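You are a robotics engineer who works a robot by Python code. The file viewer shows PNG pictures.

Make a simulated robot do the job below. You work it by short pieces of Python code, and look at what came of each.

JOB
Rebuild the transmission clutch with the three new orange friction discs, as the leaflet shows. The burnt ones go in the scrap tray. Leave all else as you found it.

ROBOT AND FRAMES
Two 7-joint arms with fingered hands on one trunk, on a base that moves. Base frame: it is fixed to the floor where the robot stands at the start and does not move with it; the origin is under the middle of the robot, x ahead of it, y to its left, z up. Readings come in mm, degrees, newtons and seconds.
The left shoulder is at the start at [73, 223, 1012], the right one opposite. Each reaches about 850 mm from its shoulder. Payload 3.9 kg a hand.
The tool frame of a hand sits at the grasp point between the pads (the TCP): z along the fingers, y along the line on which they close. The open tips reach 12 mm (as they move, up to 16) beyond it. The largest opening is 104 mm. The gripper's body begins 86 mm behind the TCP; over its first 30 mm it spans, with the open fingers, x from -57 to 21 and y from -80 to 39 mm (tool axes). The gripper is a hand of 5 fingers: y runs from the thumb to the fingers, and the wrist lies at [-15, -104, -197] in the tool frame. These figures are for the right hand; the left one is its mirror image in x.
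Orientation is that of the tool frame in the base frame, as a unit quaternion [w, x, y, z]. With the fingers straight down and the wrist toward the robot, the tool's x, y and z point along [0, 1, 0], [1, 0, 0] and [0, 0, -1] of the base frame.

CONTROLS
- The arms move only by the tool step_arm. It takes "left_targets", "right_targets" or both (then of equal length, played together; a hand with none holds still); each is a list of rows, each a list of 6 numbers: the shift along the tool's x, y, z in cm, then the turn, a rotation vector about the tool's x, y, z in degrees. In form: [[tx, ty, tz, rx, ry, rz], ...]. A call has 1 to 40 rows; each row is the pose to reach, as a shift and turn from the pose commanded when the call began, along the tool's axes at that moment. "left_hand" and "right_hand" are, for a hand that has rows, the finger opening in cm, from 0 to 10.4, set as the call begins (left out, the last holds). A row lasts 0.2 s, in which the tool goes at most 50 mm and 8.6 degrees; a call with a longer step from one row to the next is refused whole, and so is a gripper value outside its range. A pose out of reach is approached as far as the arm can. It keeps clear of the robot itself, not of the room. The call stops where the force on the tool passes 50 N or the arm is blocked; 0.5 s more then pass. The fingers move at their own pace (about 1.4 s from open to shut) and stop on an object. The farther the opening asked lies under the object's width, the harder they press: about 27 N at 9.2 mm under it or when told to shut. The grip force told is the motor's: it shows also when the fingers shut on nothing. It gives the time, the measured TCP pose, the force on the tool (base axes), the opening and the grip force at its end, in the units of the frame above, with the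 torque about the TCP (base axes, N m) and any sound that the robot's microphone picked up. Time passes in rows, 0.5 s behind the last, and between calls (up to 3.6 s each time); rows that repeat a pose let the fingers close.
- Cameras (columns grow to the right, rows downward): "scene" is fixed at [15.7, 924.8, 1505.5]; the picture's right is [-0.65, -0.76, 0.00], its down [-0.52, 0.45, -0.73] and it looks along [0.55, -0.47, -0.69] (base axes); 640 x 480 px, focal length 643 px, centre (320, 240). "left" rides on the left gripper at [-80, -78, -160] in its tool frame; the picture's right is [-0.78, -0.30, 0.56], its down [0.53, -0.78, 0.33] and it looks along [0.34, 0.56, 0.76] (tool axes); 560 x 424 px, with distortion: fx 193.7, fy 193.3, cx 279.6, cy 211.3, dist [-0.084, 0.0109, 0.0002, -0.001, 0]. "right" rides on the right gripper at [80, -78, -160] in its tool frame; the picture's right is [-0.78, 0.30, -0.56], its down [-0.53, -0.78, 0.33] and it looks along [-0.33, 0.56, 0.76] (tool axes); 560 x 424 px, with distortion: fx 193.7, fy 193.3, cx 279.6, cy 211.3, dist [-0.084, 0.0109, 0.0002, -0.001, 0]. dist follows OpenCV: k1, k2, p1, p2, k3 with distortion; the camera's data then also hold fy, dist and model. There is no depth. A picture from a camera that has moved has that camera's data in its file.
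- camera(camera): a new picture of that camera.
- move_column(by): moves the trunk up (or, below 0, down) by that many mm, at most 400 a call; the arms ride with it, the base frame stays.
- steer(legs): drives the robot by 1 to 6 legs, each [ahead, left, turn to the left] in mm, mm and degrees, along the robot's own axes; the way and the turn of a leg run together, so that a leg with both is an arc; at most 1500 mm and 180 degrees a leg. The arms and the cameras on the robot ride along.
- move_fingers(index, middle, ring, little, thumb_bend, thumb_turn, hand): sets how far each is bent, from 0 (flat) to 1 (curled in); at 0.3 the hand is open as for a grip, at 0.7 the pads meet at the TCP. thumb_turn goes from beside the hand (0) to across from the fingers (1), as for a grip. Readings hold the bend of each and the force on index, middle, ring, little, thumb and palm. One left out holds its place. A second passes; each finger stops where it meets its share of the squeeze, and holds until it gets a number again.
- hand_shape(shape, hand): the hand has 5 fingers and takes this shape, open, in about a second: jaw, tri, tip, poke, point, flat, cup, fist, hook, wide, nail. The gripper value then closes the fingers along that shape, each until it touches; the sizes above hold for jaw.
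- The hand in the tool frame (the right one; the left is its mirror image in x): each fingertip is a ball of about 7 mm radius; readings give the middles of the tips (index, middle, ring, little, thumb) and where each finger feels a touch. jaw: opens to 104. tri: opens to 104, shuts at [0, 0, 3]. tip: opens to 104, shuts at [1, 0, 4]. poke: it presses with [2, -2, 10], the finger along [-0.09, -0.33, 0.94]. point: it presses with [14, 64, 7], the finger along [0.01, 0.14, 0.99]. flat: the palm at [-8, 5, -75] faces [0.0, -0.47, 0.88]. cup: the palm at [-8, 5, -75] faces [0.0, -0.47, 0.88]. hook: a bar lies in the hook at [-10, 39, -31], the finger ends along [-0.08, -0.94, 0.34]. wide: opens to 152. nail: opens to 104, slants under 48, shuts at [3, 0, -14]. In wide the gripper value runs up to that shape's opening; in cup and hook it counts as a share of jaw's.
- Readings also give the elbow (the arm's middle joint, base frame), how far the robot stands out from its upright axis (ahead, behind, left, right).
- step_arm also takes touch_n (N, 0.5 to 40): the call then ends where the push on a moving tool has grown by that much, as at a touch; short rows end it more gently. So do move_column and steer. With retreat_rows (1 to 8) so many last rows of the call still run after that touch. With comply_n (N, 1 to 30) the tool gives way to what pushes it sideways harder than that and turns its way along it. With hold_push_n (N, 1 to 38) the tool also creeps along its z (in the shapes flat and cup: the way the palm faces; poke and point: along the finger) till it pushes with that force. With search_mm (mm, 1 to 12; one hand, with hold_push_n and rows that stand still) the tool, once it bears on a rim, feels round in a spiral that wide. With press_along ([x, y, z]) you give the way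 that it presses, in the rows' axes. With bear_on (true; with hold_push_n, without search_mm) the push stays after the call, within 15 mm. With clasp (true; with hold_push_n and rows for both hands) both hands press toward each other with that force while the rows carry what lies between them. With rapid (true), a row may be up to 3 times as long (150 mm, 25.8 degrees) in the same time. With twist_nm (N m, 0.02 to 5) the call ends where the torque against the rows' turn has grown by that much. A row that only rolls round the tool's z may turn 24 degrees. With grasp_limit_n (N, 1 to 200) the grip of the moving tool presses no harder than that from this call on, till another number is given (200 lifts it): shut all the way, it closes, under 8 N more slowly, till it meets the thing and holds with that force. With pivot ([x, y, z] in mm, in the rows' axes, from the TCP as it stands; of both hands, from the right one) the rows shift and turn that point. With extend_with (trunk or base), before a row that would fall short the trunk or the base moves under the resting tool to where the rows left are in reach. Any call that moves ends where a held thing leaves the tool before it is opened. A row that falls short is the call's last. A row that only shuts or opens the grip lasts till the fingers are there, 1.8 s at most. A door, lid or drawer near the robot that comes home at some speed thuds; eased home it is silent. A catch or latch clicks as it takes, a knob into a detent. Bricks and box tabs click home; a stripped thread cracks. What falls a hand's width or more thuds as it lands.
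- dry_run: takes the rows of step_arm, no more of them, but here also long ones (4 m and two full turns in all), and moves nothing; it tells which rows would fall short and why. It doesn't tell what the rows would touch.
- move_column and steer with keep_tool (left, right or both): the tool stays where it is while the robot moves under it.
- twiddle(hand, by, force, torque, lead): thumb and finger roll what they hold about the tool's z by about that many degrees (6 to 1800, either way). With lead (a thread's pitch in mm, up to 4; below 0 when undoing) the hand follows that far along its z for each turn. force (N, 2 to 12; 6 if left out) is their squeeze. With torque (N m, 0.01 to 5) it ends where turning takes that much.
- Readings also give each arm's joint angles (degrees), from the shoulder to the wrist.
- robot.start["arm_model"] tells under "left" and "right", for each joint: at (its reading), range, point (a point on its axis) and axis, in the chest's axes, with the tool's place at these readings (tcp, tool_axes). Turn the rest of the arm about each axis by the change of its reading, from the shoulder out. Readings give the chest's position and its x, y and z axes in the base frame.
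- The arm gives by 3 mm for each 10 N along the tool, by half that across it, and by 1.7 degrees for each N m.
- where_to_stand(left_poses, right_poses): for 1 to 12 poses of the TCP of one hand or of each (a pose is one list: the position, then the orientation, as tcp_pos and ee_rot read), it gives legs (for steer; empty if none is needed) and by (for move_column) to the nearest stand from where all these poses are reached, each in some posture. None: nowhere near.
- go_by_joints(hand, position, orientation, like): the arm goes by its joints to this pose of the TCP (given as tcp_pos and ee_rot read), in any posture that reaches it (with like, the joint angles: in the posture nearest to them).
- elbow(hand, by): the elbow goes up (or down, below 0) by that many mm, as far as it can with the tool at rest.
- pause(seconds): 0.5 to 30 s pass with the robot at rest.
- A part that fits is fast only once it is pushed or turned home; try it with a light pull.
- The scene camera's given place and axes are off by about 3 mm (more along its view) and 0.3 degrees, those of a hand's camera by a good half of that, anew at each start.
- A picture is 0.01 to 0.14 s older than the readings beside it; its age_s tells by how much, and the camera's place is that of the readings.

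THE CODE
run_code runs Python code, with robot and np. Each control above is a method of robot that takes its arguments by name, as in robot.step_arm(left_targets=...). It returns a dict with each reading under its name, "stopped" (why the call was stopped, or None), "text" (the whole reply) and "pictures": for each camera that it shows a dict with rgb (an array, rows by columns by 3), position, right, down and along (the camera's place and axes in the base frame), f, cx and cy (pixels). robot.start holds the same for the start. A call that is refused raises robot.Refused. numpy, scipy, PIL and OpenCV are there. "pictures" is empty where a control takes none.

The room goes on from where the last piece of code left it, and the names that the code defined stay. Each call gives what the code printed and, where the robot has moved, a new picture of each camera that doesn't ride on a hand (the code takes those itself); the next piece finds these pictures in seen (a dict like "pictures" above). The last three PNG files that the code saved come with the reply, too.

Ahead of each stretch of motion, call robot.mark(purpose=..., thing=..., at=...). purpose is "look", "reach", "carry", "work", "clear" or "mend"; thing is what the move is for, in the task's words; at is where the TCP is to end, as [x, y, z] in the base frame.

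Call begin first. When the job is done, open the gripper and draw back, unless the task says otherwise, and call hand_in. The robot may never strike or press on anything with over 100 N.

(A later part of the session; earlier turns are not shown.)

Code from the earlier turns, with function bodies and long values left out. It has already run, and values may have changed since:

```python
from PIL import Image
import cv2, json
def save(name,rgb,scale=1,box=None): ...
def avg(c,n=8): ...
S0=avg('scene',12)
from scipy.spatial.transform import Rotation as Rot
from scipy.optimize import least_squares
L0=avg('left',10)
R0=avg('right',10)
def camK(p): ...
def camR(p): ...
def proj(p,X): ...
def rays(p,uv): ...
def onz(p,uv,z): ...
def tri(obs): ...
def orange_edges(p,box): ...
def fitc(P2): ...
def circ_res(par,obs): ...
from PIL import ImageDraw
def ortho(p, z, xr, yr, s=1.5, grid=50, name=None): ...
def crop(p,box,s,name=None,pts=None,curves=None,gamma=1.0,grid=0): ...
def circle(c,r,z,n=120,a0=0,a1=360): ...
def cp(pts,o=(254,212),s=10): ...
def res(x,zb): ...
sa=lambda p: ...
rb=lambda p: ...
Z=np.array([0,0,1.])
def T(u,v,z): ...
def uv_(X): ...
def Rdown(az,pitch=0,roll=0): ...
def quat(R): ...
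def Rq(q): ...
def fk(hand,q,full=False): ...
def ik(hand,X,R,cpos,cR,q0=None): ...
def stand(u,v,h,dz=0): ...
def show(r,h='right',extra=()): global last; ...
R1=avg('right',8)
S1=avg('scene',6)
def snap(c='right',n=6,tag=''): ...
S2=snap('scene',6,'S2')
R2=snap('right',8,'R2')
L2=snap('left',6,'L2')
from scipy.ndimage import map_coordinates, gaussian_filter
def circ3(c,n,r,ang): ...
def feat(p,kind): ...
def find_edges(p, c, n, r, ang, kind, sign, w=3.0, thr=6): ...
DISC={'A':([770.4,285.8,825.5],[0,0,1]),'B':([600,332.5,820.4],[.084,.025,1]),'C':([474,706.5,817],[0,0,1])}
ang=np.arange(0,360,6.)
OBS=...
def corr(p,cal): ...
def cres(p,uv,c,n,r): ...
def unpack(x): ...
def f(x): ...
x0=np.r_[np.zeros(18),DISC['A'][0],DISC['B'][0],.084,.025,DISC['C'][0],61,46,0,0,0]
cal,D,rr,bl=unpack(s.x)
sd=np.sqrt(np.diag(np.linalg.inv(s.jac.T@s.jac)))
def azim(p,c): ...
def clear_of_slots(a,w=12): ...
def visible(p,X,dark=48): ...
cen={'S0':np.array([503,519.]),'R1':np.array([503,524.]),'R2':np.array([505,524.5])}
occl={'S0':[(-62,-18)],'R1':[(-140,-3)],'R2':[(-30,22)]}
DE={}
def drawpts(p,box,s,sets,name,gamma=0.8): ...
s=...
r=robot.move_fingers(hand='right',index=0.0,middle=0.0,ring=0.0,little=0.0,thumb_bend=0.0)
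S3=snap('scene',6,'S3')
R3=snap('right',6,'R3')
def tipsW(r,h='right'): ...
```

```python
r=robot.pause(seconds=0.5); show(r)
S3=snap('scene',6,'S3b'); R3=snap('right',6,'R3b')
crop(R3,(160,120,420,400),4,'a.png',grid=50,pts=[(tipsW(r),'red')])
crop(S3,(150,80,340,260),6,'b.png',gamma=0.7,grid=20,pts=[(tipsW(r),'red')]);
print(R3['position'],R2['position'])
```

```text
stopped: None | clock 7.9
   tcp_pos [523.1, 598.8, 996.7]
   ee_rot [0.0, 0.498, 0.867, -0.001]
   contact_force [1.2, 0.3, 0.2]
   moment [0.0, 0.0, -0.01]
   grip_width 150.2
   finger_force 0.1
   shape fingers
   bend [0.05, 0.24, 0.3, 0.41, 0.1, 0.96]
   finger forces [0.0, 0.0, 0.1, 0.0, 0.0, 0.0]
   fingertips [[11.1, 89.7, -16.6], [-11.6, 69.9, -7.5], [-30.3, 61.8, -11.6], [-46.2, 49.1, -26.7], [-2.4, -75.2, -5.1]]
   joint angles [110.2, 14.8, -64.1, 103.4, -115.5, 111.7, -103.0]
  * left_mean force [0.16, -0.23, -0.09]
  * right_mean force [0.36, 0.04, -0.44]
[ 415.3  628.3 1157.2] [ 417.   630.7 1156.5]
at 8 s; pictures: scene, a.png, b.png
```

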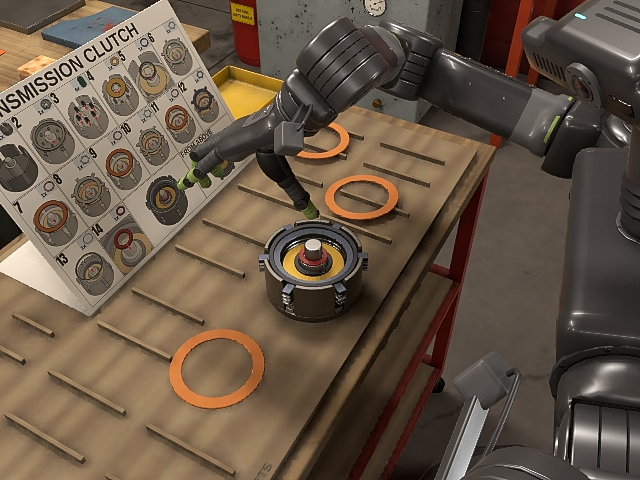

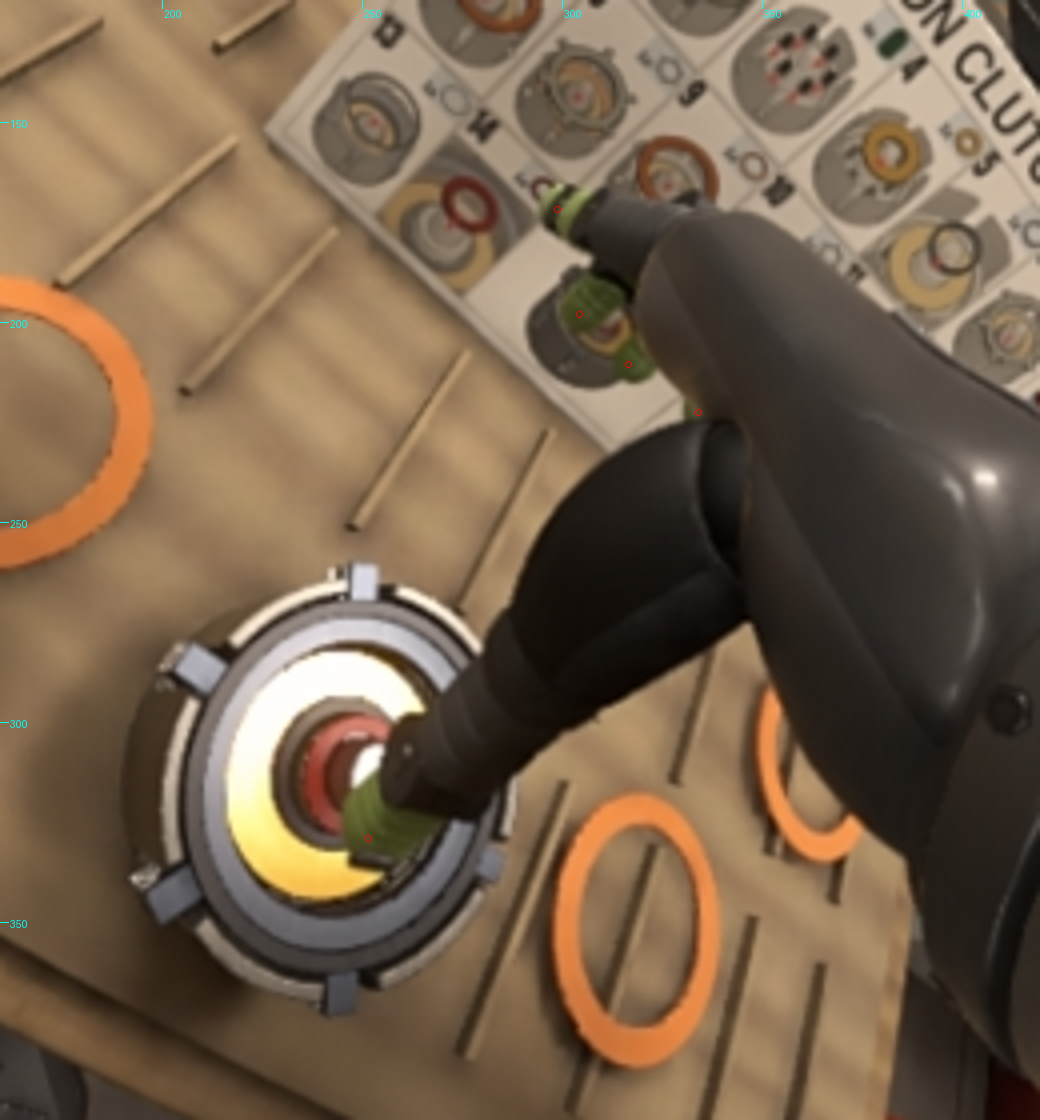

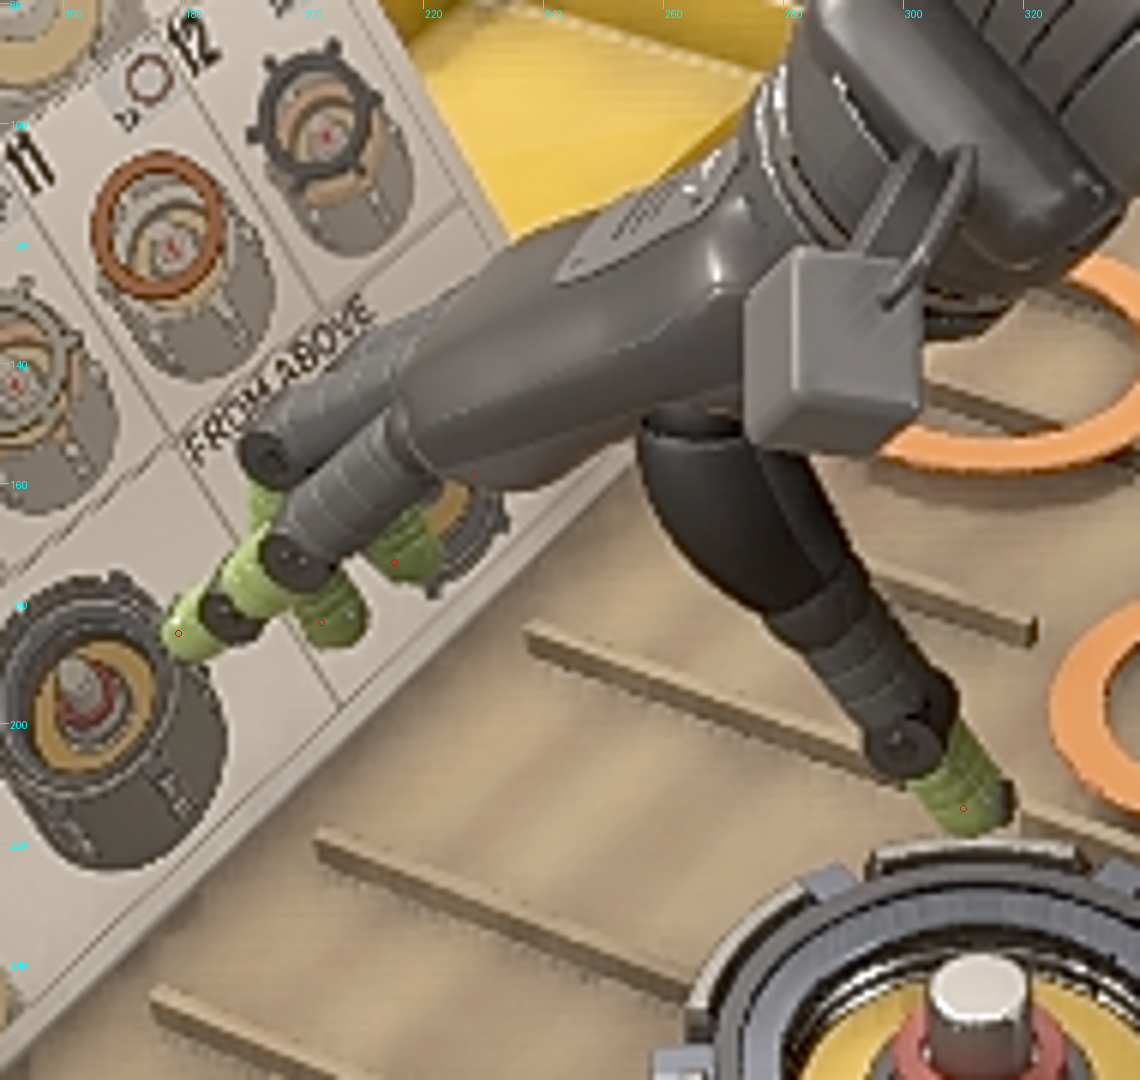

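```python
def pose(h='right'): return np.array(last[h+'_tcp_pos'],float),Rq(last[h+'_ee_rot'])
def plan(X0,R0_,wps,vmax=40,wmax=7,blend=25,minrows=2,ease=True):
    # wps: list of (X,R); returns absolute poses on a rounded path with eased speed
    from scipy.spatial.transform import Slerp
    Xs=[X0]+[np.array(w[0],float) for w in wps]; Rs=Rot.from_matrix([R0_]+[w[1] for w in wps])
    seg=[max(np.linalg.norm(Xs[i+1]-Xs[i]),np.degrees((Rs[i].inv()*Rs[i+1]).magnitude())*vmax/wmax,1e-3) for i in range(len(wps))]
    s=np.r_[0,np.cumsum(seg)]; Ltot=s[-1]; sl=Slerp(s,Rs); XA=np.array(Xs)
    def at(t):
        w=min(blend,t,Ltot-t) if len(wps)>1 else 0
        ts=np.clip(t+np.linspace(-w,w,9),0,Ltot)
        X=np.mean([np.interp(ts,s,XA[:,k]) for k in range(3)],1)
        return X,sl(ts).mean().as_matrix()
    if ease:
        n=minrows
        while True:
            k=np.arange(n)+.5; v=np.minimum(1,np.minimum(k,n-k)/2.0); 
            if Ltot/v.sum()*v.max()<=vmax: break
            n+=1
        ts=np.cumsum(v)/v.sum()*Ltot
    else:
        n=max(minrows,int(np.ceil(Ltot/vmax))); ts=np.arange(1,n+1)/n*Ltot
    return [at(min(t,Ltot)) for t in ts]
def rows_from(X0,R0_,poses):
    return [[float(v) for v in np.r_[R0_.T@(X-X0)/10,np.degrees(Rot.from_matrix(R0_.T@R).as_rotvec())]] for X,R in poses]
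def go(wps,h='right',vmax=40,wmax=7,blend=25,hold=0,dry=False,grip=None,ease=True,minrows=2,base=None,quiet=False,**kw):
    global last
    X0,R0_=base if base is not None else pose(h)
    ps=plan(X0,R0_,wps,vmax,wmax,blend,minrows,ease); ps+= [ps[-1]]*hold
    rows=rows_from(X0,R0_,ps)
    if dry:
        r=robot.dry_run(**{h+'_targets':rows}); print(len(rows),r['text']); return r
    a={h+'_targets':rows}; a.update(kw)
    if grip is not None: a[h+'_hand']=float(grip)
    r=robot.step_arm(**a); last=r
    if not quiet:
        show(r,h); X,R=pose(h); print('   rows',len(rows),'err',(X-wps[-1][0]).round(1),np.degrees(Rot.from_matrix(R@wps[-1][1].T).as_rotvec()).round(2))
    return r
CEN=np.array([504.,522.]); SLOT=51.0
r=robot.move_fingers(hand='right',index=0.19,thumb_bend=0.14); show(r)
tp=np.array(r['right_fingertips'])
def gripframe(ti,tt,az):
    # tool rotation that lays the thumb->index line level at azimuth az
    d=ti-tt; d/=np.linalg.norm(d); z=np.array([0,0,1.]); z-=d*(z@d); z/=np.linalg.norm(z)
    G=np.c_[np.cross(d,z),d,z]
    return Rdown(az)@G.T,(ti+tt)/2
Rg,M=gripframe(tp[0],tp[4],SLOT); print(M,Rg.round(3))
Xg=np.r_[CEN,905]-Rg@M
go([(Xg,Rg)],dry=True);
```

```text
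stopped: None | clock 9.2
   tcp_pos [523.1, 598.9, 996.5]
   ee_rot [0.0, 0.498, 0.867, -0.001]
   contact_force [0.6, 0.6, 0.6]
   moment [-0.01, -0.01, 0.0]
   grip_width 131.9
   finger_force 0.1
   shape fingers
   bend [0.19, 0.11, 0.12, 0.15, 0.12, 1.0]
   finger forces [0.0, 0.0, 0.0, 0.0, 0.1, 0.0]
   fingertips [[8.4, 73.8, -5.0], [-11.6, 92.5, -10.1], [-31.7, 85.6, -15.0], [-51.3, 67.8, -30.1], [-2.7, -73.4, -3.9]]
   joint angles [110.2, 14.8, -64.1, 103.4, -115.5, 111.7, -103.0]
  * left_mean force [0.08, 0.01, -0.03]
  * right_mean force [-0.01, 0.03, 0.02]
[ 2.85  0.2  -4.45] [[-0.728  0.686 -0.005]
 [ 0.686  0.728 -0.006]
 [-0.001 -0.007 -1.   ]]
6 every row is in reach
right fingertips at the last pose, as now bent (base frame): [[551.0, 580.0, 905.0], [577.0, 580.0, 910.0], [587.0, 561.0, 915.0], [590.0, 535.0, 930.0], [457.0, 466.0, 905.0]]
at 9 s; pictures: scene
```

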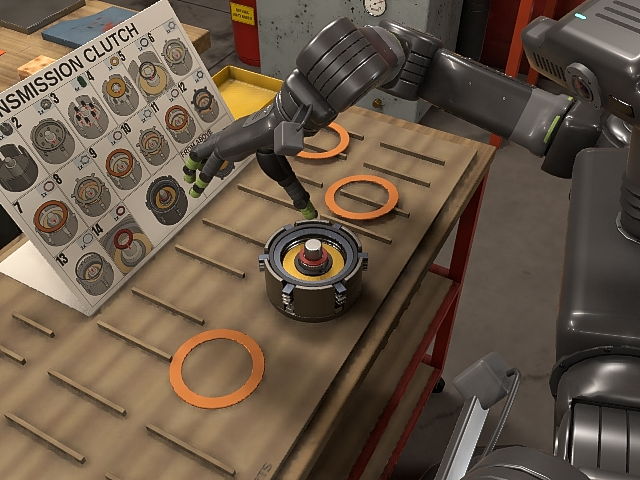

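```python
Xg=np.r_[CEN,895]-Rg@M
robot.mark(purpose='reach',thing='large snap ring',at=[float(v) for v in Xg])
X0,_=pose()
r=go([(Xg+[0,0,45],Rg),(Xg,Rg)],vmax=30,hold=1)
S4=snap('scene',6,'S4'); R4=snap('right',8,'R4')
def drum_curves(c,z=874):
    cv=[(circle(c,46,z),(255,0,0,255)),(circle(c,68.5,z+7.5),(0,255,0,255))]
    for k in range(6):
        a=np.radians(SLOT+60*k); e=np.array([np.cos(a),np.sin(a),0]); t=np.array([-e[1],e[0],0]); o=np.r_[c,z]
        cv.append((np.array([o+61*e+6*t,o+76*e+6*t,o+76*e-6*t,o+61*e-6*t]),(0,255,255,255)))
    return cv
crop(R4,(170,140,390,370),5,'a.png',grid=50,pts=[(tipsW(r),'red')],curves=drum_curves(CEN))
crop(S4,(235,190,385,330),7,'b.png',gamma=0.7,grid=20,pts=[(tipsW(r),'red')],curves=drum_curves(CEN));
```

```text
stopped: None | clock 11.1
   tcp_pos [505.7, 520.3, 889.4]
   ee_rot [0.0, 0.369, 0.929, -0.003]
   contact_force [0.5, 0.6, 0.5]
   moment [-0.01, 0.01, 0.0]
   grip_width 131.9
   finger_force 0.0
   shape fingers
   bend [0.19, 0.0, 0.0, 0.01, 0.21, 1.0]
   finger forces [0.0, 0.0, 0.1, 0.0, 0.1, 0.0]
   fingertips [[8.4, 73.8, -5.0], [-11.3, 106.1, -19.2], [-32.7, 98.3, -24.0], [-53.0, 76.5, -36.3], [-2.7, -73.4, -3.9]]
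   joint angles [104.3, 35.9, -75.0, 128.7, -114.8, 92.1, -106.8]
  * right joints allow a turn about the tool's z of [310.0, -50.0]
   rows 8 err [-0.2  0.4 -1.2] [ 0.01 -0.14 -0.01]
at 11 s; pictures: scene, a.png, b.png
```

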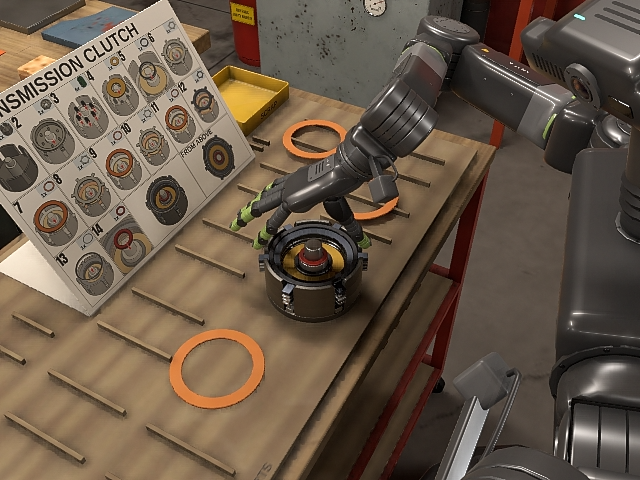

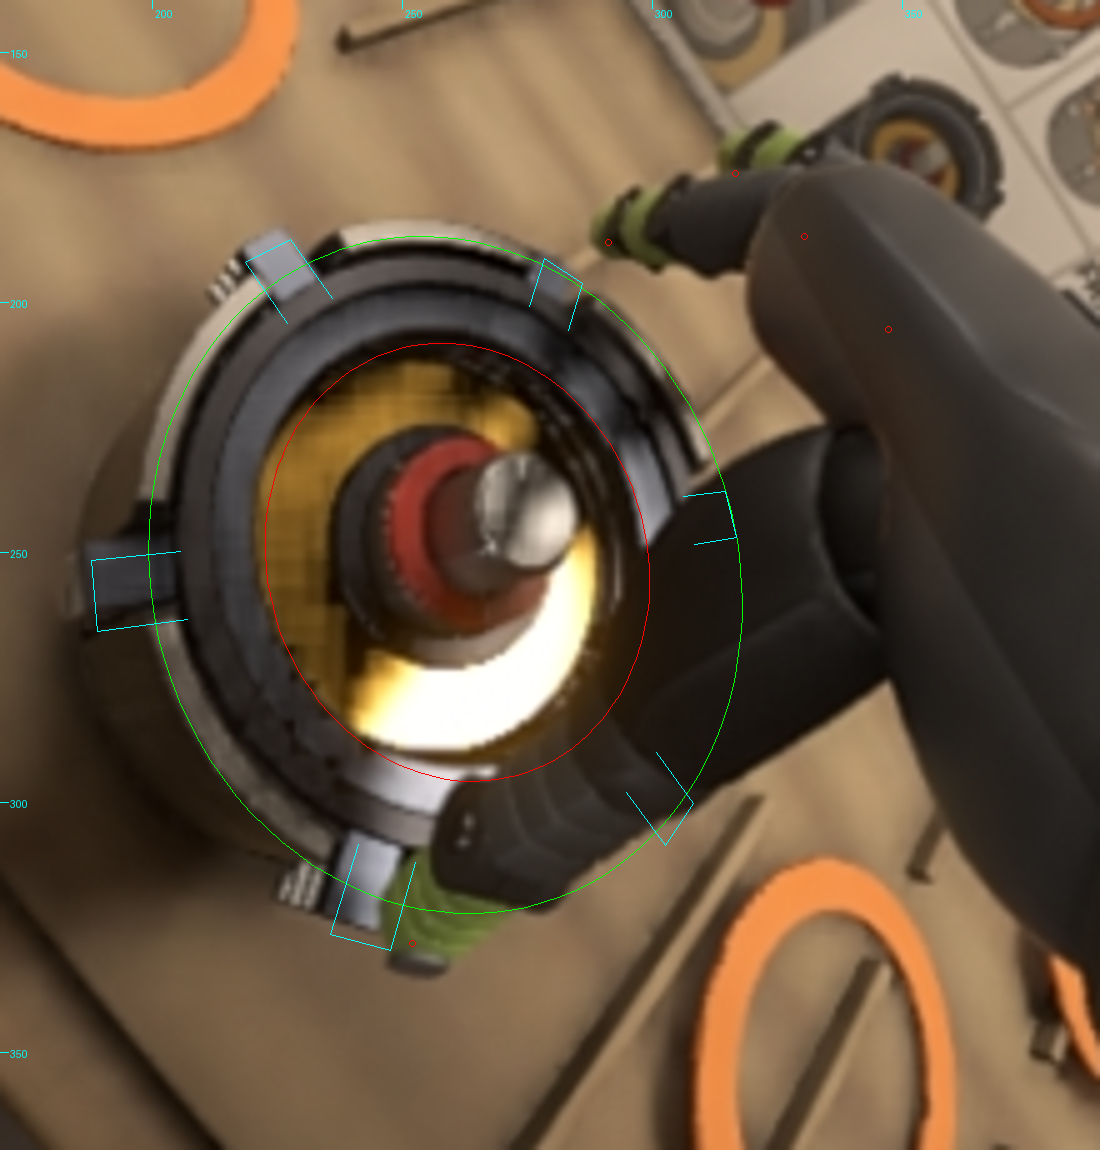

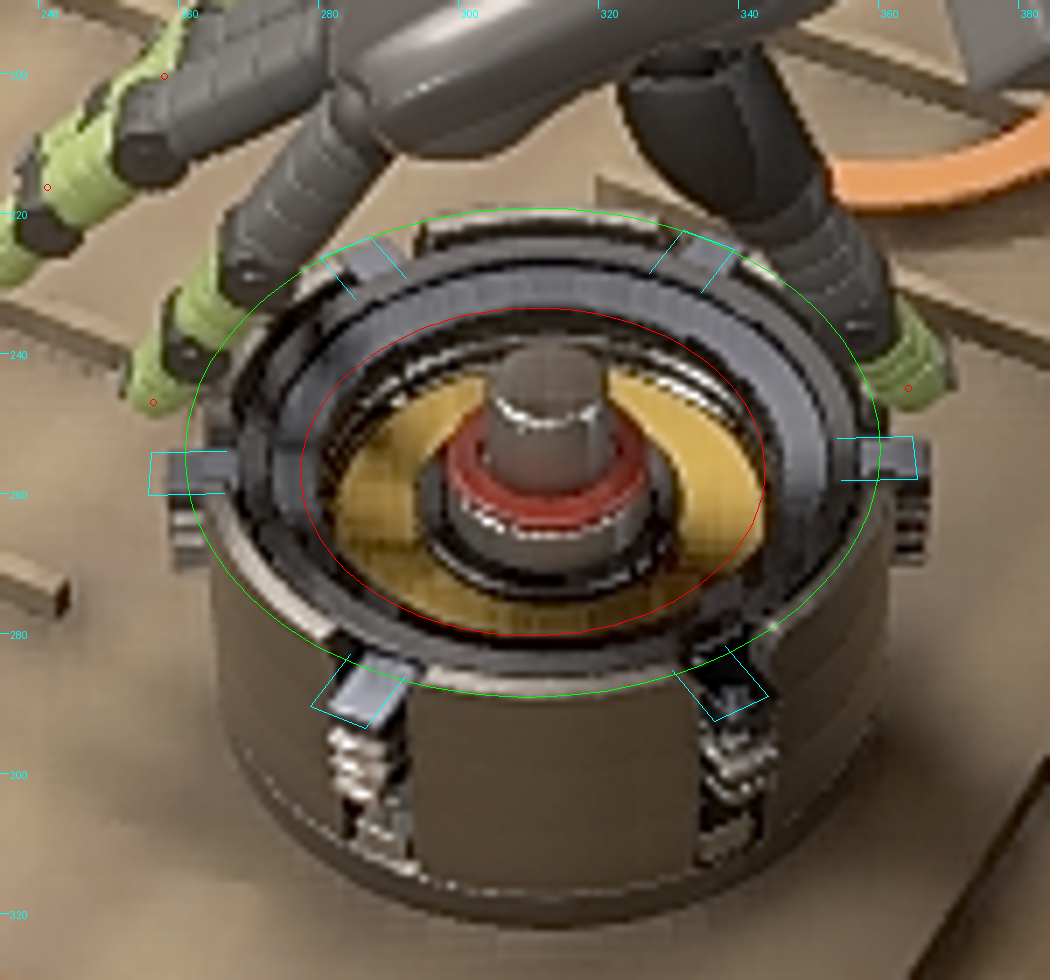

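```python
def tipcrop(p,i,s=16,w=18):
    X=tipsW(p['read'])[i]; uv=proj(p,X)[0]; b=(int(uv[0])-w,int(uv[1])-w,int(uv[0])+w,int(uv[1])+w)
    im=crop(p,b,s,gamma=0.7); d=ImageDraw.Draw(im)
    c=(uv-np.array(b[:2])+.5)*s; dep=(X-p['position'])@p['along']; rr_=7*p['f']/dep*s
    d.ellipse([c[0]-rr_,c[1]-rr_,c[0]+rr_,c[1]+rr_],outline='red'); d.text((5,5),p['tag']+' %d  c=(%d,%d) r=%d'%(i,c[0],c[1],rr_),fill='cyan')
    return im
def sheet(ims,cols,name):
    w,h=ims[0].size; rows=(len(ims)+cols-1)//cols; S=Image.new('RGB',(w*cols,h*rows))
    for k,im in enumerate(ims): S.paste(im,((k%cols)*w,(k//cols)*h))
    S.save(name)
sheet([tipcrop(p,i,10,16) for i in (0,4) for p in (S1,S2,S3,S4)],4,'a.png')
sheet([tipcrop(p,i,8,20) for i in (0,4) for p in (R1,R2,R3,R4)],4,'b.png')
```

```text
at 11 s; pictures: a.png, b.png
```

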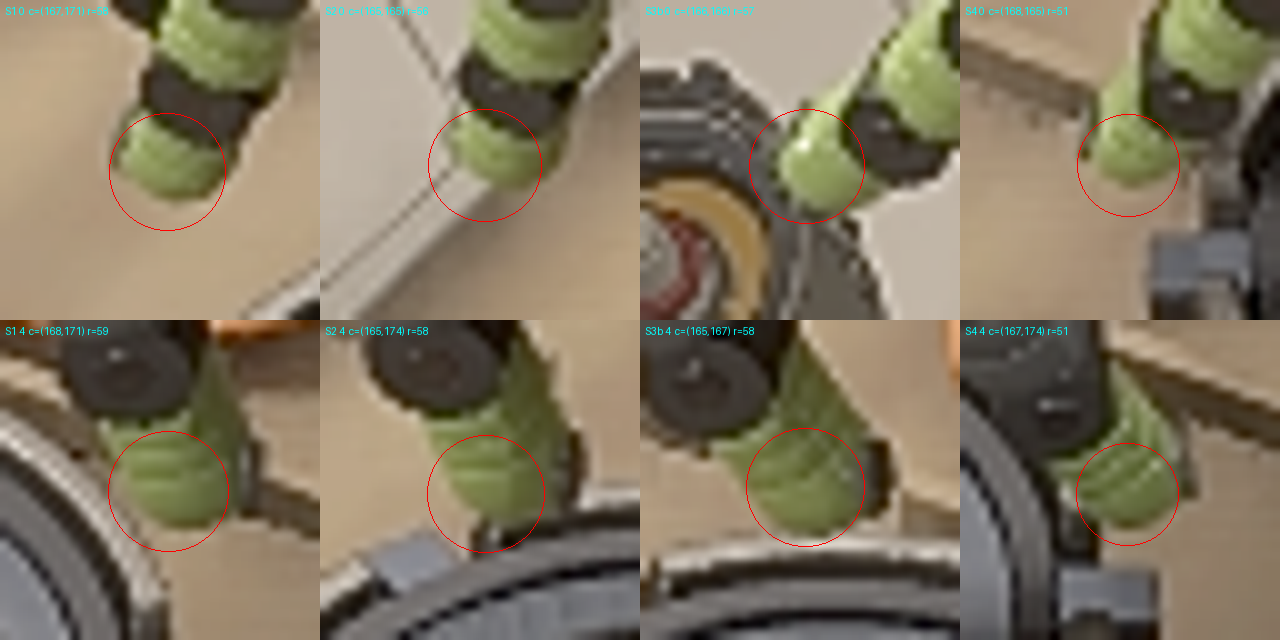

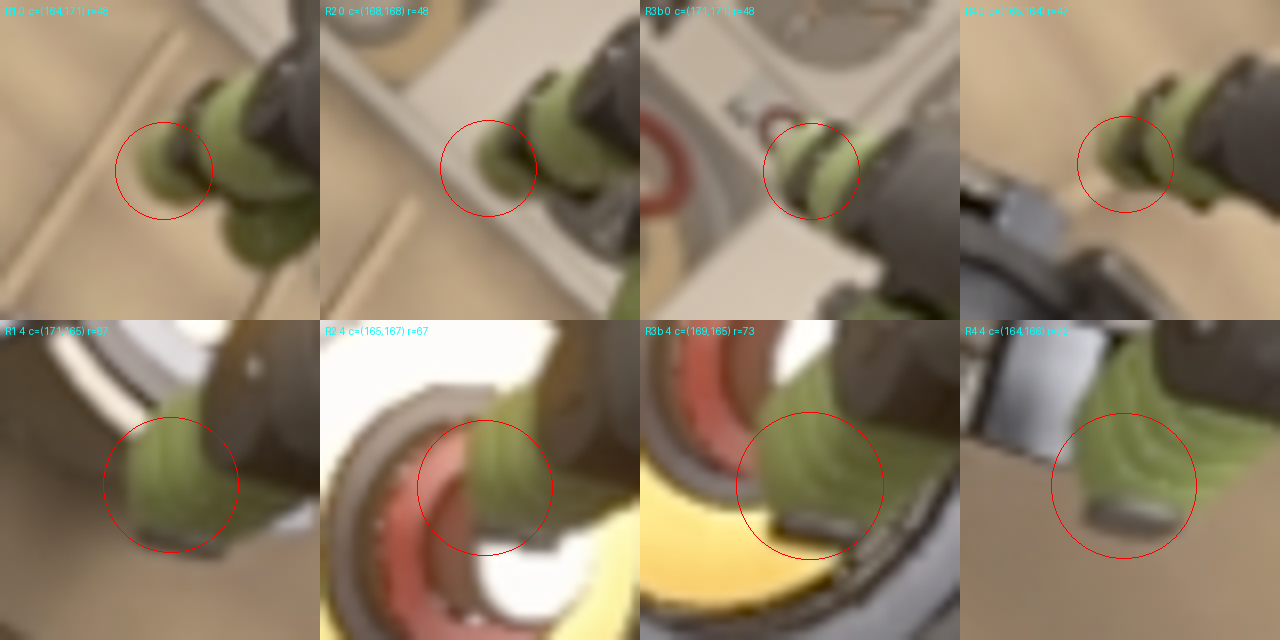

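```python
rr_=robot.camera(camera='right'); print(rr_.keys())
# camera mount in tool frame from the start picture
def orth(R): U_,_,Vt=np.linalg.svd(R); return U_@Vt
MOUNT={}
for h,p in (('right',R0),('left',L0)):
    Rt=Rq(robot.start[h+'_ee_rot']); MOUNT[h]=(Rt.T@(p['position']-np.array(robot.start[h+'_tcp_pos'])),Rt.T@orth(camR(p)).T)
    print(MOUNT[h][0].round(2),MOUNT[h][1].T.round(4))
def tool_from(p):
    t,Rm=MOUNT[p['cam']]; R=orth(camR(p)).T@Rm.T; return p['position']-R@t,R
for p in (R1,R2,R3,R4):
    X,R=tool_from(p); print(p['tag'],X.round(1),p['tcp'],np.degrees(Rot.from_matrix(R@p['R'].T).as_rotvec()).round(2))
```

```text
dict_keys(['stopped', 'text', 'taken', 'pictures'])
[  77.85  -77.3  -159.42] [[-0.7766  0.2973 -0.5554]
 [-0.5346 -0.7774  0.3313]
 [-0.3333  0.5543  0.7627]]
[ -82.17  -77.17 -159.67] [[-0.7753 -0.2953  0.5584]
 [ 0.5347 -0.7775  0.3311]
 [ 0.3364  0.5552  0.7606]]
R1 [450.  559.9 995.7] [451.2 560.3 996. ] [-0.03 -0.04 -0.09]
R2 [523.1 601.8 997.2] [522.4 602.1 995.2] [-0.06 -0.1  -0.11]
R3b [521.6 599.7 998. ] [523.1 598.8 996.7] [ 0.04 -0.18 -0.05]
R4 [504.4 521.9 891.1] [505.7 520.3 889.4] [ 0.15 -0.12 -0.02]
at 11 s; pictures: none, as the robot has not moved
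```

```python
Rm_r=orth(np.array([[-0.7755,0.297,-0.557],[-0.535,-0.7772,0.331],[-0.3345,0.555,0.7617]])).T
Rm_l=orth(np.array([[-0.7755,-0.297,0.557],[0.535,-0.7772,0.331],[0.3345,0.555,0.7617]])).T
MOUNT={'right':(np.array([80,-78,-160.]),Rm_r),'left':(np.array([-80,-78,-160.]),Rm_l)}
def drum_edges(p,c,occ,ztop=874):
    az=azim(p,c); A=np.arange(-180,180,4.); ok=np.ones(len(A),bool)
    for a0,a1 in occ: ok&=~((A>a0)&(A<a1))
    rel=np.abs((A-az+180)%360-180); e={}
    e['gold']=find_edges(p,np.r_[c,ztop-13],[0,0,1],43,A[ok&(rel>95)],'lum',-1,2.5,8)
    e['pin_far']=find_edges(p,np.r_[c,ztop],[0,0,1],46,A[ok&(rel>90)],'lum',1,2,6)
    e['pin_near']=find_edges(p,np.r_[c,ztop],[0,0,1],46,A[ok&(rel<55)],'gold',-1,2,5)
    e['rimo']=find_edges(p,np.r_[c,ztop+7.5],[0,0,1],68.5,A[ok&(rel<80)&clear_of_slots(A)],'lum',-1,2,5)
    e['rimi']=find_edges(p,np.r_[c,ztop+7.5],[0,0,1],64.3,A[ok&clear_of_slots(A)],'lum',1,2,6)
    return e
DE['R4']=drum_edges(R4,np.array([503.5,525]),[(-135,-5)])
drawpts(R4,(180,175,330,335),7,list(DE['R4'].values()),'a.png')
tipobs=[(S1,0,(180,152)),(S2,0,(187,143)),(S3,0,(182,168)),(S4,0,(173,146)),(S1,4,(180,158)),(S2,4,(180,152)),(S3,4,(173,165)),(S4,4,(167,163)),
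(R1,0,(178,162)),(R2,0,(195,155)),(R3,0,(175,160)),(R4,0,(178,148)),(R1,4,(182,162)),(R2,4,(200,155)),(R3,4,(178,143)),(R4,4,(178,135))]
TO=[]
for p,i,c in tipobs:
    uv=proj(p,tipsW(p['read'])[i])[0]; s_,w=(10,16) if p['cam']=='scene' else (8,20)
    TO.append((p,i,np.array([int(uv[0])-w,int(uv[1])-w])+np.array(c)/s_-.5))
pair={'S1':R1,'S2':R2,'S3b':R3,'S4':R4,'R1':R1,'R2':R2,'R3b':R3,'R4':R4}
RV=[R0,R1,R2,R3,R4]; ridx={p['tag']:k for k,p in enumerate(RV)}
DO=[]
for p,names in [(S0,'ABC'),(R0,'AB'),(R1,'C'),(R2,'BC'),(R4,'BC')]:
    for k in names:
        c,n=D[k]; c=np.array(c); q=corr(p,cal); az=azim(p,c[:2]); A=np.arange(0,360,6.); rel=np.abs((A-az+180)%360-180)
        DO+=[(p,k,0,find_edges(q,c,n,61.5,A[rel>85],'orange',-1,4,12)),(p,k,1,find_edges(q,c,n,46,A[rel<85],'orange',1,4,12))]
def un2(x):
    return dict(cal={'scene':x[0:6],'right':x[6:12],'left':np.zeros(6)},D={'A':(x[12:15],[0,0,1]),'B':(x[15:18],[x[18],x[19],1]),'C':(x[20:23],[0,0,1])},rr=x[23:25],c=x[25:28],
      g=dict(gold=(x[28],x[29]),pin_far=(x[30],0),pin_near=(x[30],0),rimo=(x[31],x[33]),rimi=(x[32],x[33])),dv=x[34:49].reshape(5,3),short=x[49])
def cam2(p,m):
    q=corr(p,m['cal'])
    if p['cam']=='right': q['position']=q['position']+m['dv'][ridx[p['tag']]]
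    return q
def f2(x):
    m=un2(x); out=[]
    for p,k,i,uv in DO: out.append(cres(cam2(p,m),uv,*m['D'][k],m['rr'][i])/1.2)
    for p in (S0,R1,R2,R4):
        q=cam2(p,m)
        for k,(r_,dz) in m['g'].items(): out.append(cres(q,DE[p['tag']][k],m['c']+[0,0,dz],[0,0,1],r_)/1.5)
    for p,i,uv in TO:
        h=pair[p['tag']]; X,R=tool_from(h); X=X+m['dv'][ridx[h['tag']]]
        t=np.array(h['read']['right_fingertips'][i])-[0,0,m['short']]
        out.append((proj(cam2(p,m),X+R@t)[0]-uv)/1.0)
    for h in RV:
        out.append(m['dv'][ridx[h['tag']]]/0.8); out.append((tool_from(h)[0]+m['dv'][ridx[h['tag']]]-h['tcp'])/1.0)
    out.append(x[0:6]/[3,3,5,.3,.3,.3]); out.append(x[6:12]/[1.7,1.7,2.5,.18,.18,.18]); out.append([(x[49]-0.5)/1.0])
    return np.concatenate(out)
x0=np.r_[np.zeros(12),DISC['A'][0],DISC['B'][0],.084,.025,DISC['C'][0],61,46,502,522,874,43,-13,46,68.5,64.3,7.5,np.zeros(15),0]
s=least_squares(f2,x0,loss='soft_l1'); m=un2(s.x); sd=np.sqrt(np.diag(np.linalg.inv(s.jac.T@s.jac)))
np.set_printoptions(suppress=True,precision=2,linewidth=160)
for k,v in m.items(): print(k,v)
print(sd); print(np.mean(s.fun**2))
```

```text
cal {'scene': array([-1.26, -2.91, -2.23,  0.31,  0.03,  0.03]), 'right': array([ 0.04,  2.46, -1.75, -0.11,  0.15, -0.02]), 'left': array([0., 0., 0., 0., 0., 0.])}
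D {'A': (array([769.62, 289.87, 824.67]), [0, 0, 1]), 'B': (array([598.01, 336.18, 820.17]), [np.float64(0.09214246805214764), np.float64(0.01835368023992906), 1]), 'C': (array([473.72, 709.23, 814.68]), [0, 0, 1])}
rr [61.38 45.88]
c [501.39 522.73 873.5 ]
g {'gold': (np.float64(43.320632926514), np.float64(-13.551795953047781)), 'pin_far': (np.float64(46.12447808222016), 0), 'pin_near': (np.float64(46.12447808222016), 0), 'rimo': (np.float64(68.62728115022131), np.float64(7.773651745793065)), 'rimi': (np.float64(64.23098691996907), np.float64(7.773651745793065))}
dv [[-0.41  1.23  0.84]
 [ 0.14  0.37  0.6 ]
 [-1.01  0.21 -1.31]
 [-0.05  0.59 -0.62]
 [-0.12 -0.63 -0.11]]
short 0.24204887786737325
[1.65 1.7  2.02 0.1  0.1  0.1  0.66 0.62 1.16 0.09 0.1  0.07 1.18 1.06 1.56 0.88 0.87 1.48 0.   0.   0.92 0.69 1.53 0.19 0.16 0.79 0.61 1.43 0.54 0.94 0.17
 0.26 0.21 0.31 0.63 0.99 0.73 0.45 0.46 0.55 0.48 0.47 0.52 0.59 0.66 0.7  0.43 0.47 0.48 0.96]
0.09958712317975216
at 11 s; pictures: a.png
```

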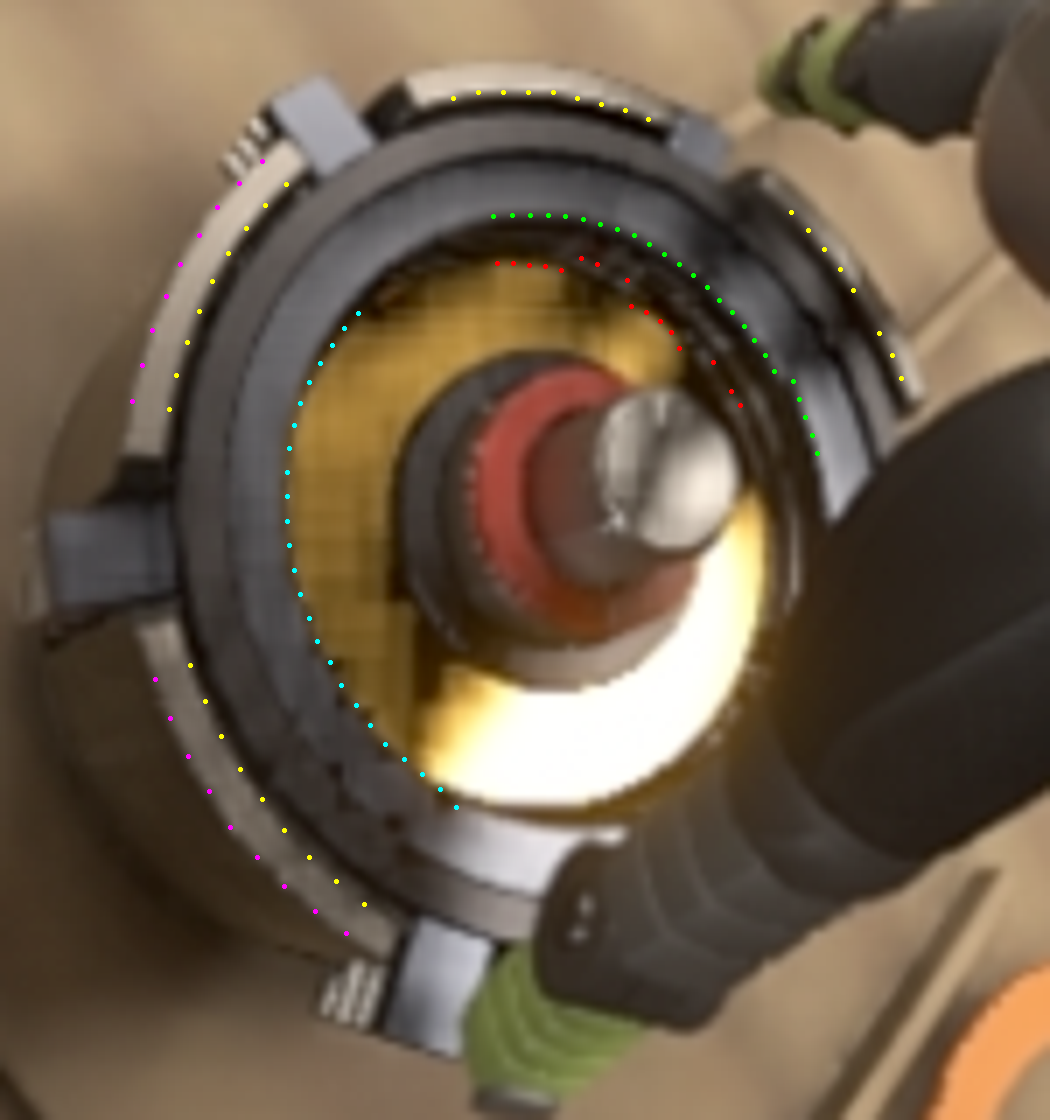

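```python
CAL=m['cal']; CEN=m['c'][:2].copy(); ZP=m['c'][2]
def cc(p): return corr(p,CAL)
def samp(p,X):
    uv=proj(p,X.reshape(-1,3)).reshape(X.shape[0],X.shape[1],2).astype(np.float32)
    return cv2.remap(p['rgb'],uv[...,0],uv[...,1],cv2.INTER_CUBIC)
def slotview(p,a,z,s=8,gam=0.7):
    e=np.array([np.cos(np.radians(a)),np.sin(np.radians(a)),0]); t=np.array([-e[1],e[0],0])
    rr=np.arange(82,52,-1/s); tt=np.arange(-14,14,1/s)
    X=np.r_[CEN,z]+rr[:,None,None]*e+tt[None,:,None]*t
    im=Image.fromarray((255*(samp(p,X)/255.)**gam).astype(np.uint8)); d=ImageDraw.Draw(im,'RGBA')
    for t_ in (-10,-6,0,6,10): d.line([((t_+14)*s,0),((t_+14)*s,30*s)],fill=(0,255,255,110))
    for r_ in (76,68.5,61): d.line([(0,(82-r_)*s),(28*s,(82-r_)*s)],fill=(255,0,0,110))
    d.text((2,2),'%s %d z%d'%(p['tag'],a,z),fill='yellow'); return im
vs=[cam2(S0,m),cam2(R2,m)]
sheet([slotview(p,SLOT+60*k,z,7) for z in (ZP+7.8,ZP) for p in vs for k in range(6)],6,'a.png')
def sideview(p,a,r_,s=12,gam=0.7,z0=835,z1=885):
    e=np.array([np.cos(np.radians(a)),np.sin(np.radians(a)),0]); t=np.array([-e[1],e[0],0])
    zz=np.arange(z1,z0,-1/s); tt=np.arange(-14,14,1/s)
    X=np.r_[CEN,0]+r_*e+zz[:,None,None]*Z+tt[None,:,None]*t
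    im=Image.fromarray((255*(samp(p,X)/255.)**gam).astype(np.uint8)); d=ImageDraw.Draw(im,'RGBA')
    for z in range(z0,z1,5): d.line([(0,(z1-z)*s),(20,(z1-z)*s)],fill=(0,255,255,255)); d.text((22,(z1-z)*s-5),str(z),fill='cyan')
    return im
sheet([sideview(cam2(S0,m),111,76),sideview(cam2(S0,m),171,76),sideview(cam2(S4,m),111,76),sideview(cam2(S4,m),171,76)],4,'b.png')
```

```text
at 11 s; pictures: a.png, b.png
```

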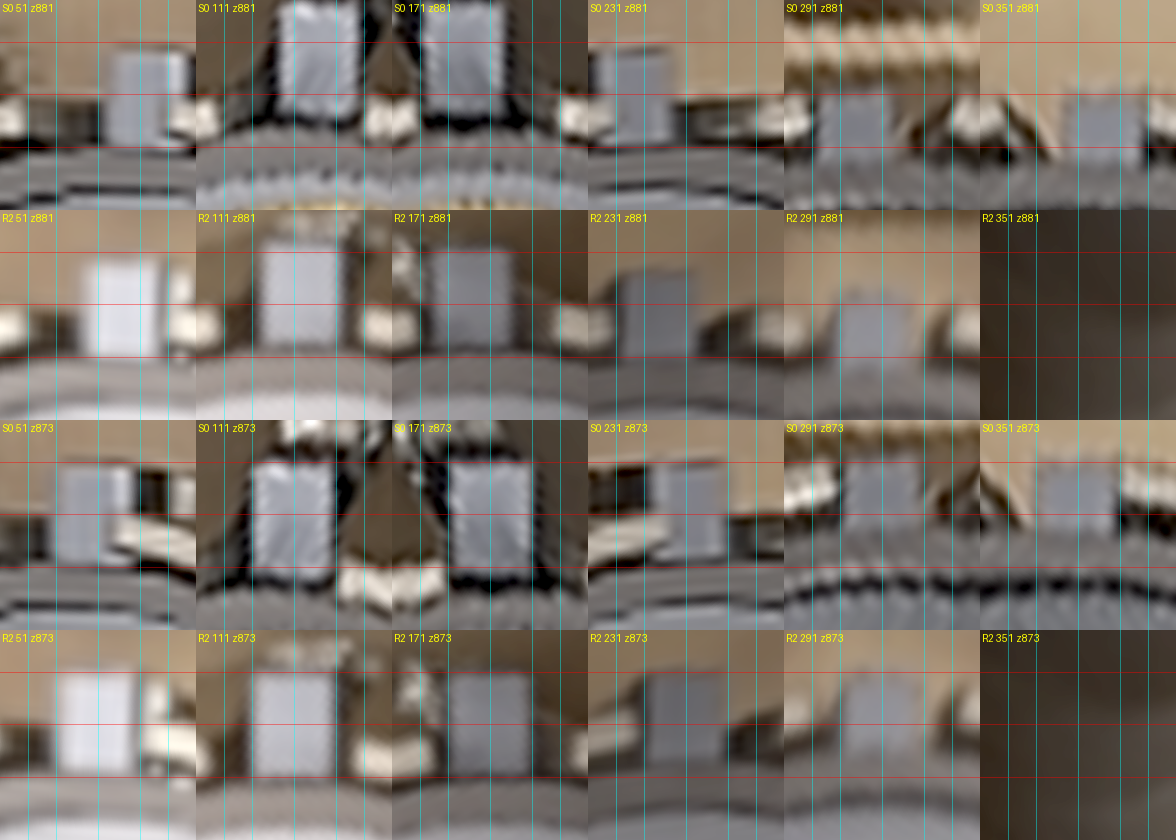

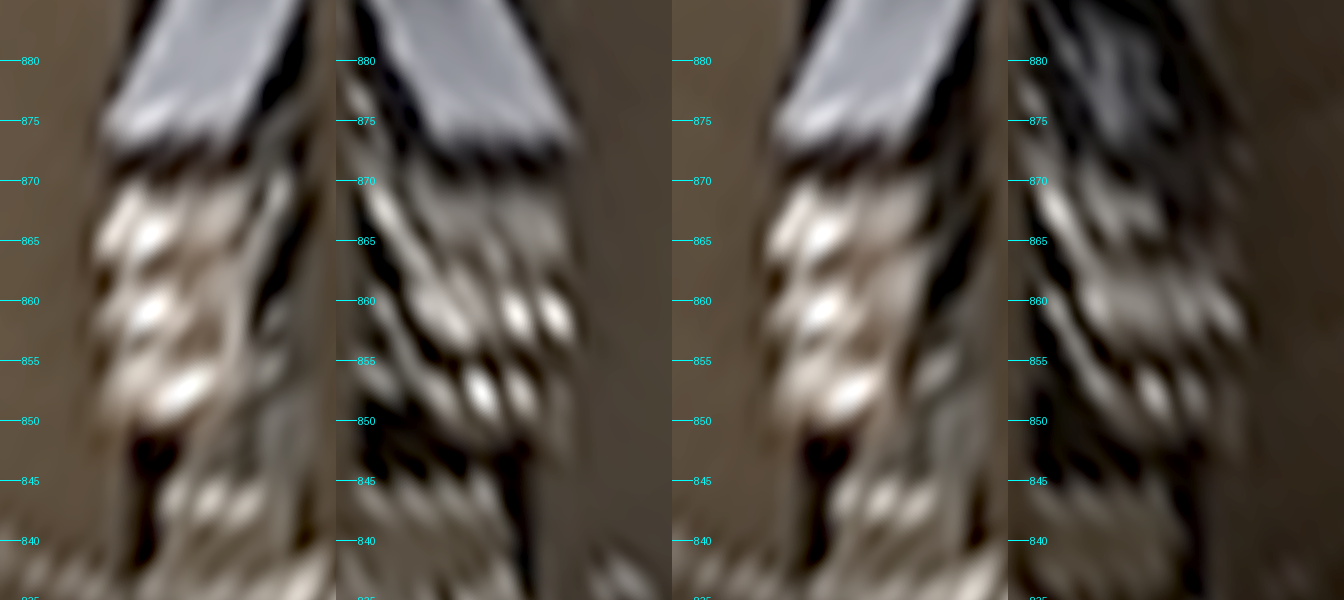

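```python
SLOT=50.9
CMD={'right':(np.array([506.2,520.2,890.4]),Rg.copy()),'left':pose('left')}
LOG=[]
def rest(h='right'):
    p=robot.camera(camera=h)['pictures'][h]; p['cam']=h; return tool_from(p)
def mv(wps,h='right',vmax=40,wmax=7,blend=25,hold=0,grip=None,ease=True,minrows=2,fuse=0.2,quiet=False,**kw):
    global last
    X0,R0_=CMD[h]; ps=plan(X0,R0_,wps,vmax,wmax,blend,minrows,ease); ps+=[ps[-1]]*hold
    a={h+'_targets':rows_from(X0,R0_,ps)}; a.update(kw)
    if grip is not None: a[h+'_hand']=float(grip)
    r=robot.step_arm(**a); last=r
    Xr,Rr=pose(h); Xc,Rc=rest(h); Xm=(Xr+Xc)/2; Xt,Rt=np.array(wps[-1][0],float),wps[-1][1]
    F=np.array(r.get(h+'_mean force',r[h+'_contact_force']))
    if r['stopped'] or 'hold_push_n' in kw or 'comply_n' in kw:
        path=[(X0,R0_)]+ps; best=None
        for (Xa,Ra),(Xb,Rb) in zip(path[:-1],path[1:]):
            d=Xb-Xa; t=np.clip((Xm-Xa)@d/max(d@d,1e-9),0,1); e=np.linalg.norm(Xa+t*d-Xm)
            if best is None or e<best[0]: best=(e,Xa+t*d,Ra if t<.5 else Rb)
        Xn=best[1].copy()
        if 'hold_push_n' in kw: zt=Rt[:,2]; Xn=Xn+zt*((Xm-Xn)@zt)
        if 'comply_n' in kw or 'search_mm' in kw: Xn=Xm
        CMD[h]=(Xn,best[2])
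    else:
        e=Xm-Xt; CMD[h]=(Xt+(fuse*e if np.linalg.norm(F)<4 and np.linalg.norm(e)<5 else 0),Rt)
    LOG.append((r['clock'],h,Xt,Xr,Xc))
    if not quiet:
        show(r,h); print('   rows',len(ps),'target',Xt.round(1),'rest',Xc.round(1),'CMD',CMD[h][0].round(1),'rot err',np.degrees(Rot.from_matrix(Rc@Rt.T).as_rotvec()).round(2))
    return r
def lst(X): return [round(float(v),1) for v in X]
Rg,M=gripframe(np.array([8.4,73.8,-5.0]),np.array([-2.7,-73.4,-4.4]),SLOT)
Xa=np.r_[CEN,888]-Rg@M; Xb=np.r_[CEN,877]-Rg@M
robot.mark(purpose='reach',thing='large snap ring',at=lst(np.r_[CEN,880.5]-Rg@M))
r=mv([(Xa,Rg),(Xb,Rg)],vmax=2,blend=2,ease=False,touch_n=2.0)
print(r['text'])
S5=snap('scene',6,'S5'); R5=snap('right',8,'R5')
crop(cc(R5),(170,140,390,370),5,'a.png',grid=50,pts=[(tipsW(r),'red')],gamma=.7)
crop(cc(S5),(235,190,385,330),7,'b.png',gamma=0.7,grid=20,pts=[(tipsW(r),'red')]); print(tipsW(r))
```

```text
stopped: stopped in row 10 (right hand): the force on the tool changed by as much as was asked; the commanded pose now lies on the row's line, as far along as the tool got | clock 13.8
   tcp_pos [503.9, 520.2, 876.0]
   ee_rot [0.0, 0.371, 0.928, -0.003]
   contact_force [-1.2, -0.3, -0.4]
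   moment [-0.06, 0.03, -0.08]
   grip_width 137.1
   finger_force 0.9
   shape fingers
   bend [0.14, 0.0, 0.0, 0.01, 0.23, 1.0]
   finger forces [0.0, 0.0, 0.1, 0.0, 1.7, 0.0]
   fingertips [[7.7, 79.1, -7.8], [-11.3, 106.1, -19.2], [-32.7, 98.3, -24.0], [-53.0, 76.5, -36.3], [-5.2, -72.0, -4.4]]
   joint angles [102.8, 36.0, -76.3, 129.8, -117.0, 91.7, -105.5]
  * right_touch [None, None, None, None, [-7.7, -69.2, -0.9]]
  * right joints allow a turn about the tool's z of [310.0, -50.0]
  * stopped in row 10 (right hand) the force on the tool changed by as much as was asked; the commanded pose now lies on the row's line, as far along as the tool got
   rows 10 target [503.3 520.6 872.3] rest [504.  519.4 877.1] CMD [503.3 520.6 876.5] rot err [-0.03  0.01 -0.19]
clock: 13.8
left_tcp_pos: [136.6, 852.0, 1049.6]
left_ee_rot: [0.001, 0.499, 0.867, -0.001]
left_contact_force: [0.2, -0.1, 0.4]
left_moment: [0.04, -0.01, -0.02]
left_grip_width: 103.8
left_finger_force: 0.0
left_shape: jaw
left_bend: [0.3, 0.3, 0.3, 0.3, 0.3, 0.97]
left_finger forces: [0.1, 0.1, 0.0, 0.1, 0.1, 0.0]
left_fingertips: [[-6.0, 58.3, 2.5], [10.5, 58.8, 3.7], [28.3, 60.6, 0.9], [43.1, 57.0, -19.1], [0.2, -58.8, 2.7]]
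left_joint angles: [-0.7, 83.9, 78.7, 124.1, 103.4, -115.3, 31.5]
left_elbow: [-122.2, 861.7, 994.3]
right_tcp_pos: [503.9, 520.2, 876.0]
right_ee_rot: [0.0, 0.371, 0.928, -0.003]
right_contact_force: [-1.2, -0.3, -0.4]
right_moment: [-0.06, 0.03, -0.08]
right_grip_width: 137.1
right_finger_force: 0.9
right_shape: fingers
right_bend: [0.14, 0.0, 0.0, 0.01, 0.23, 1.0]
right_finger forces: [0.0, 0.0, 0.1, 0.0, 1.7, 0.0]
right_fingertips: [[7.7, 79.1, -7.8], [-11.3, 106.1, -19.2], [-32.7, 98.3, -24.0], [-53.0, 76.5, -36.3], [-5.2, -72.0, -4.4]]
right_touch: [-, -, -, -, [-7.7, -69.2, -0.9]]
right_joint angles: [102.8, 36.0, -76.3, 129.8, -117.0, 91.7, -105.5]
right_elbow: [596.2, 178.6, 1015.5]
right joints allow a turn about the tool's z of: [310.0, -50.0]
trunk travel left (down, up): [-141.0, 250.0]
robot x, y, heading: [91.5, 348.3, 30.4]
stands out: [558.0, 435.0, 618.0, 467.0]
chest position: [121.6, 367.3, 1019.8]
chest axes: [[0.843, 0.4902, -0.2215], [-0.5029, 0.8643, -0.0014], [0.1907, 0.1126, 0.9752]]
stopped in row 10 (right hand): the force on the tool changed by as much as was asked; the commanded pose now lies on the row's line, as far along as the tool got
[[552.87 582.85 883.34]
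 [585.27 589.37 894.63]
 [595.41 569.   899.52]
 [595.11 539.28 911.99]
 [458.04 464.48 880.81]]
at 14 s; pictures: scene, a.png, b.png
```

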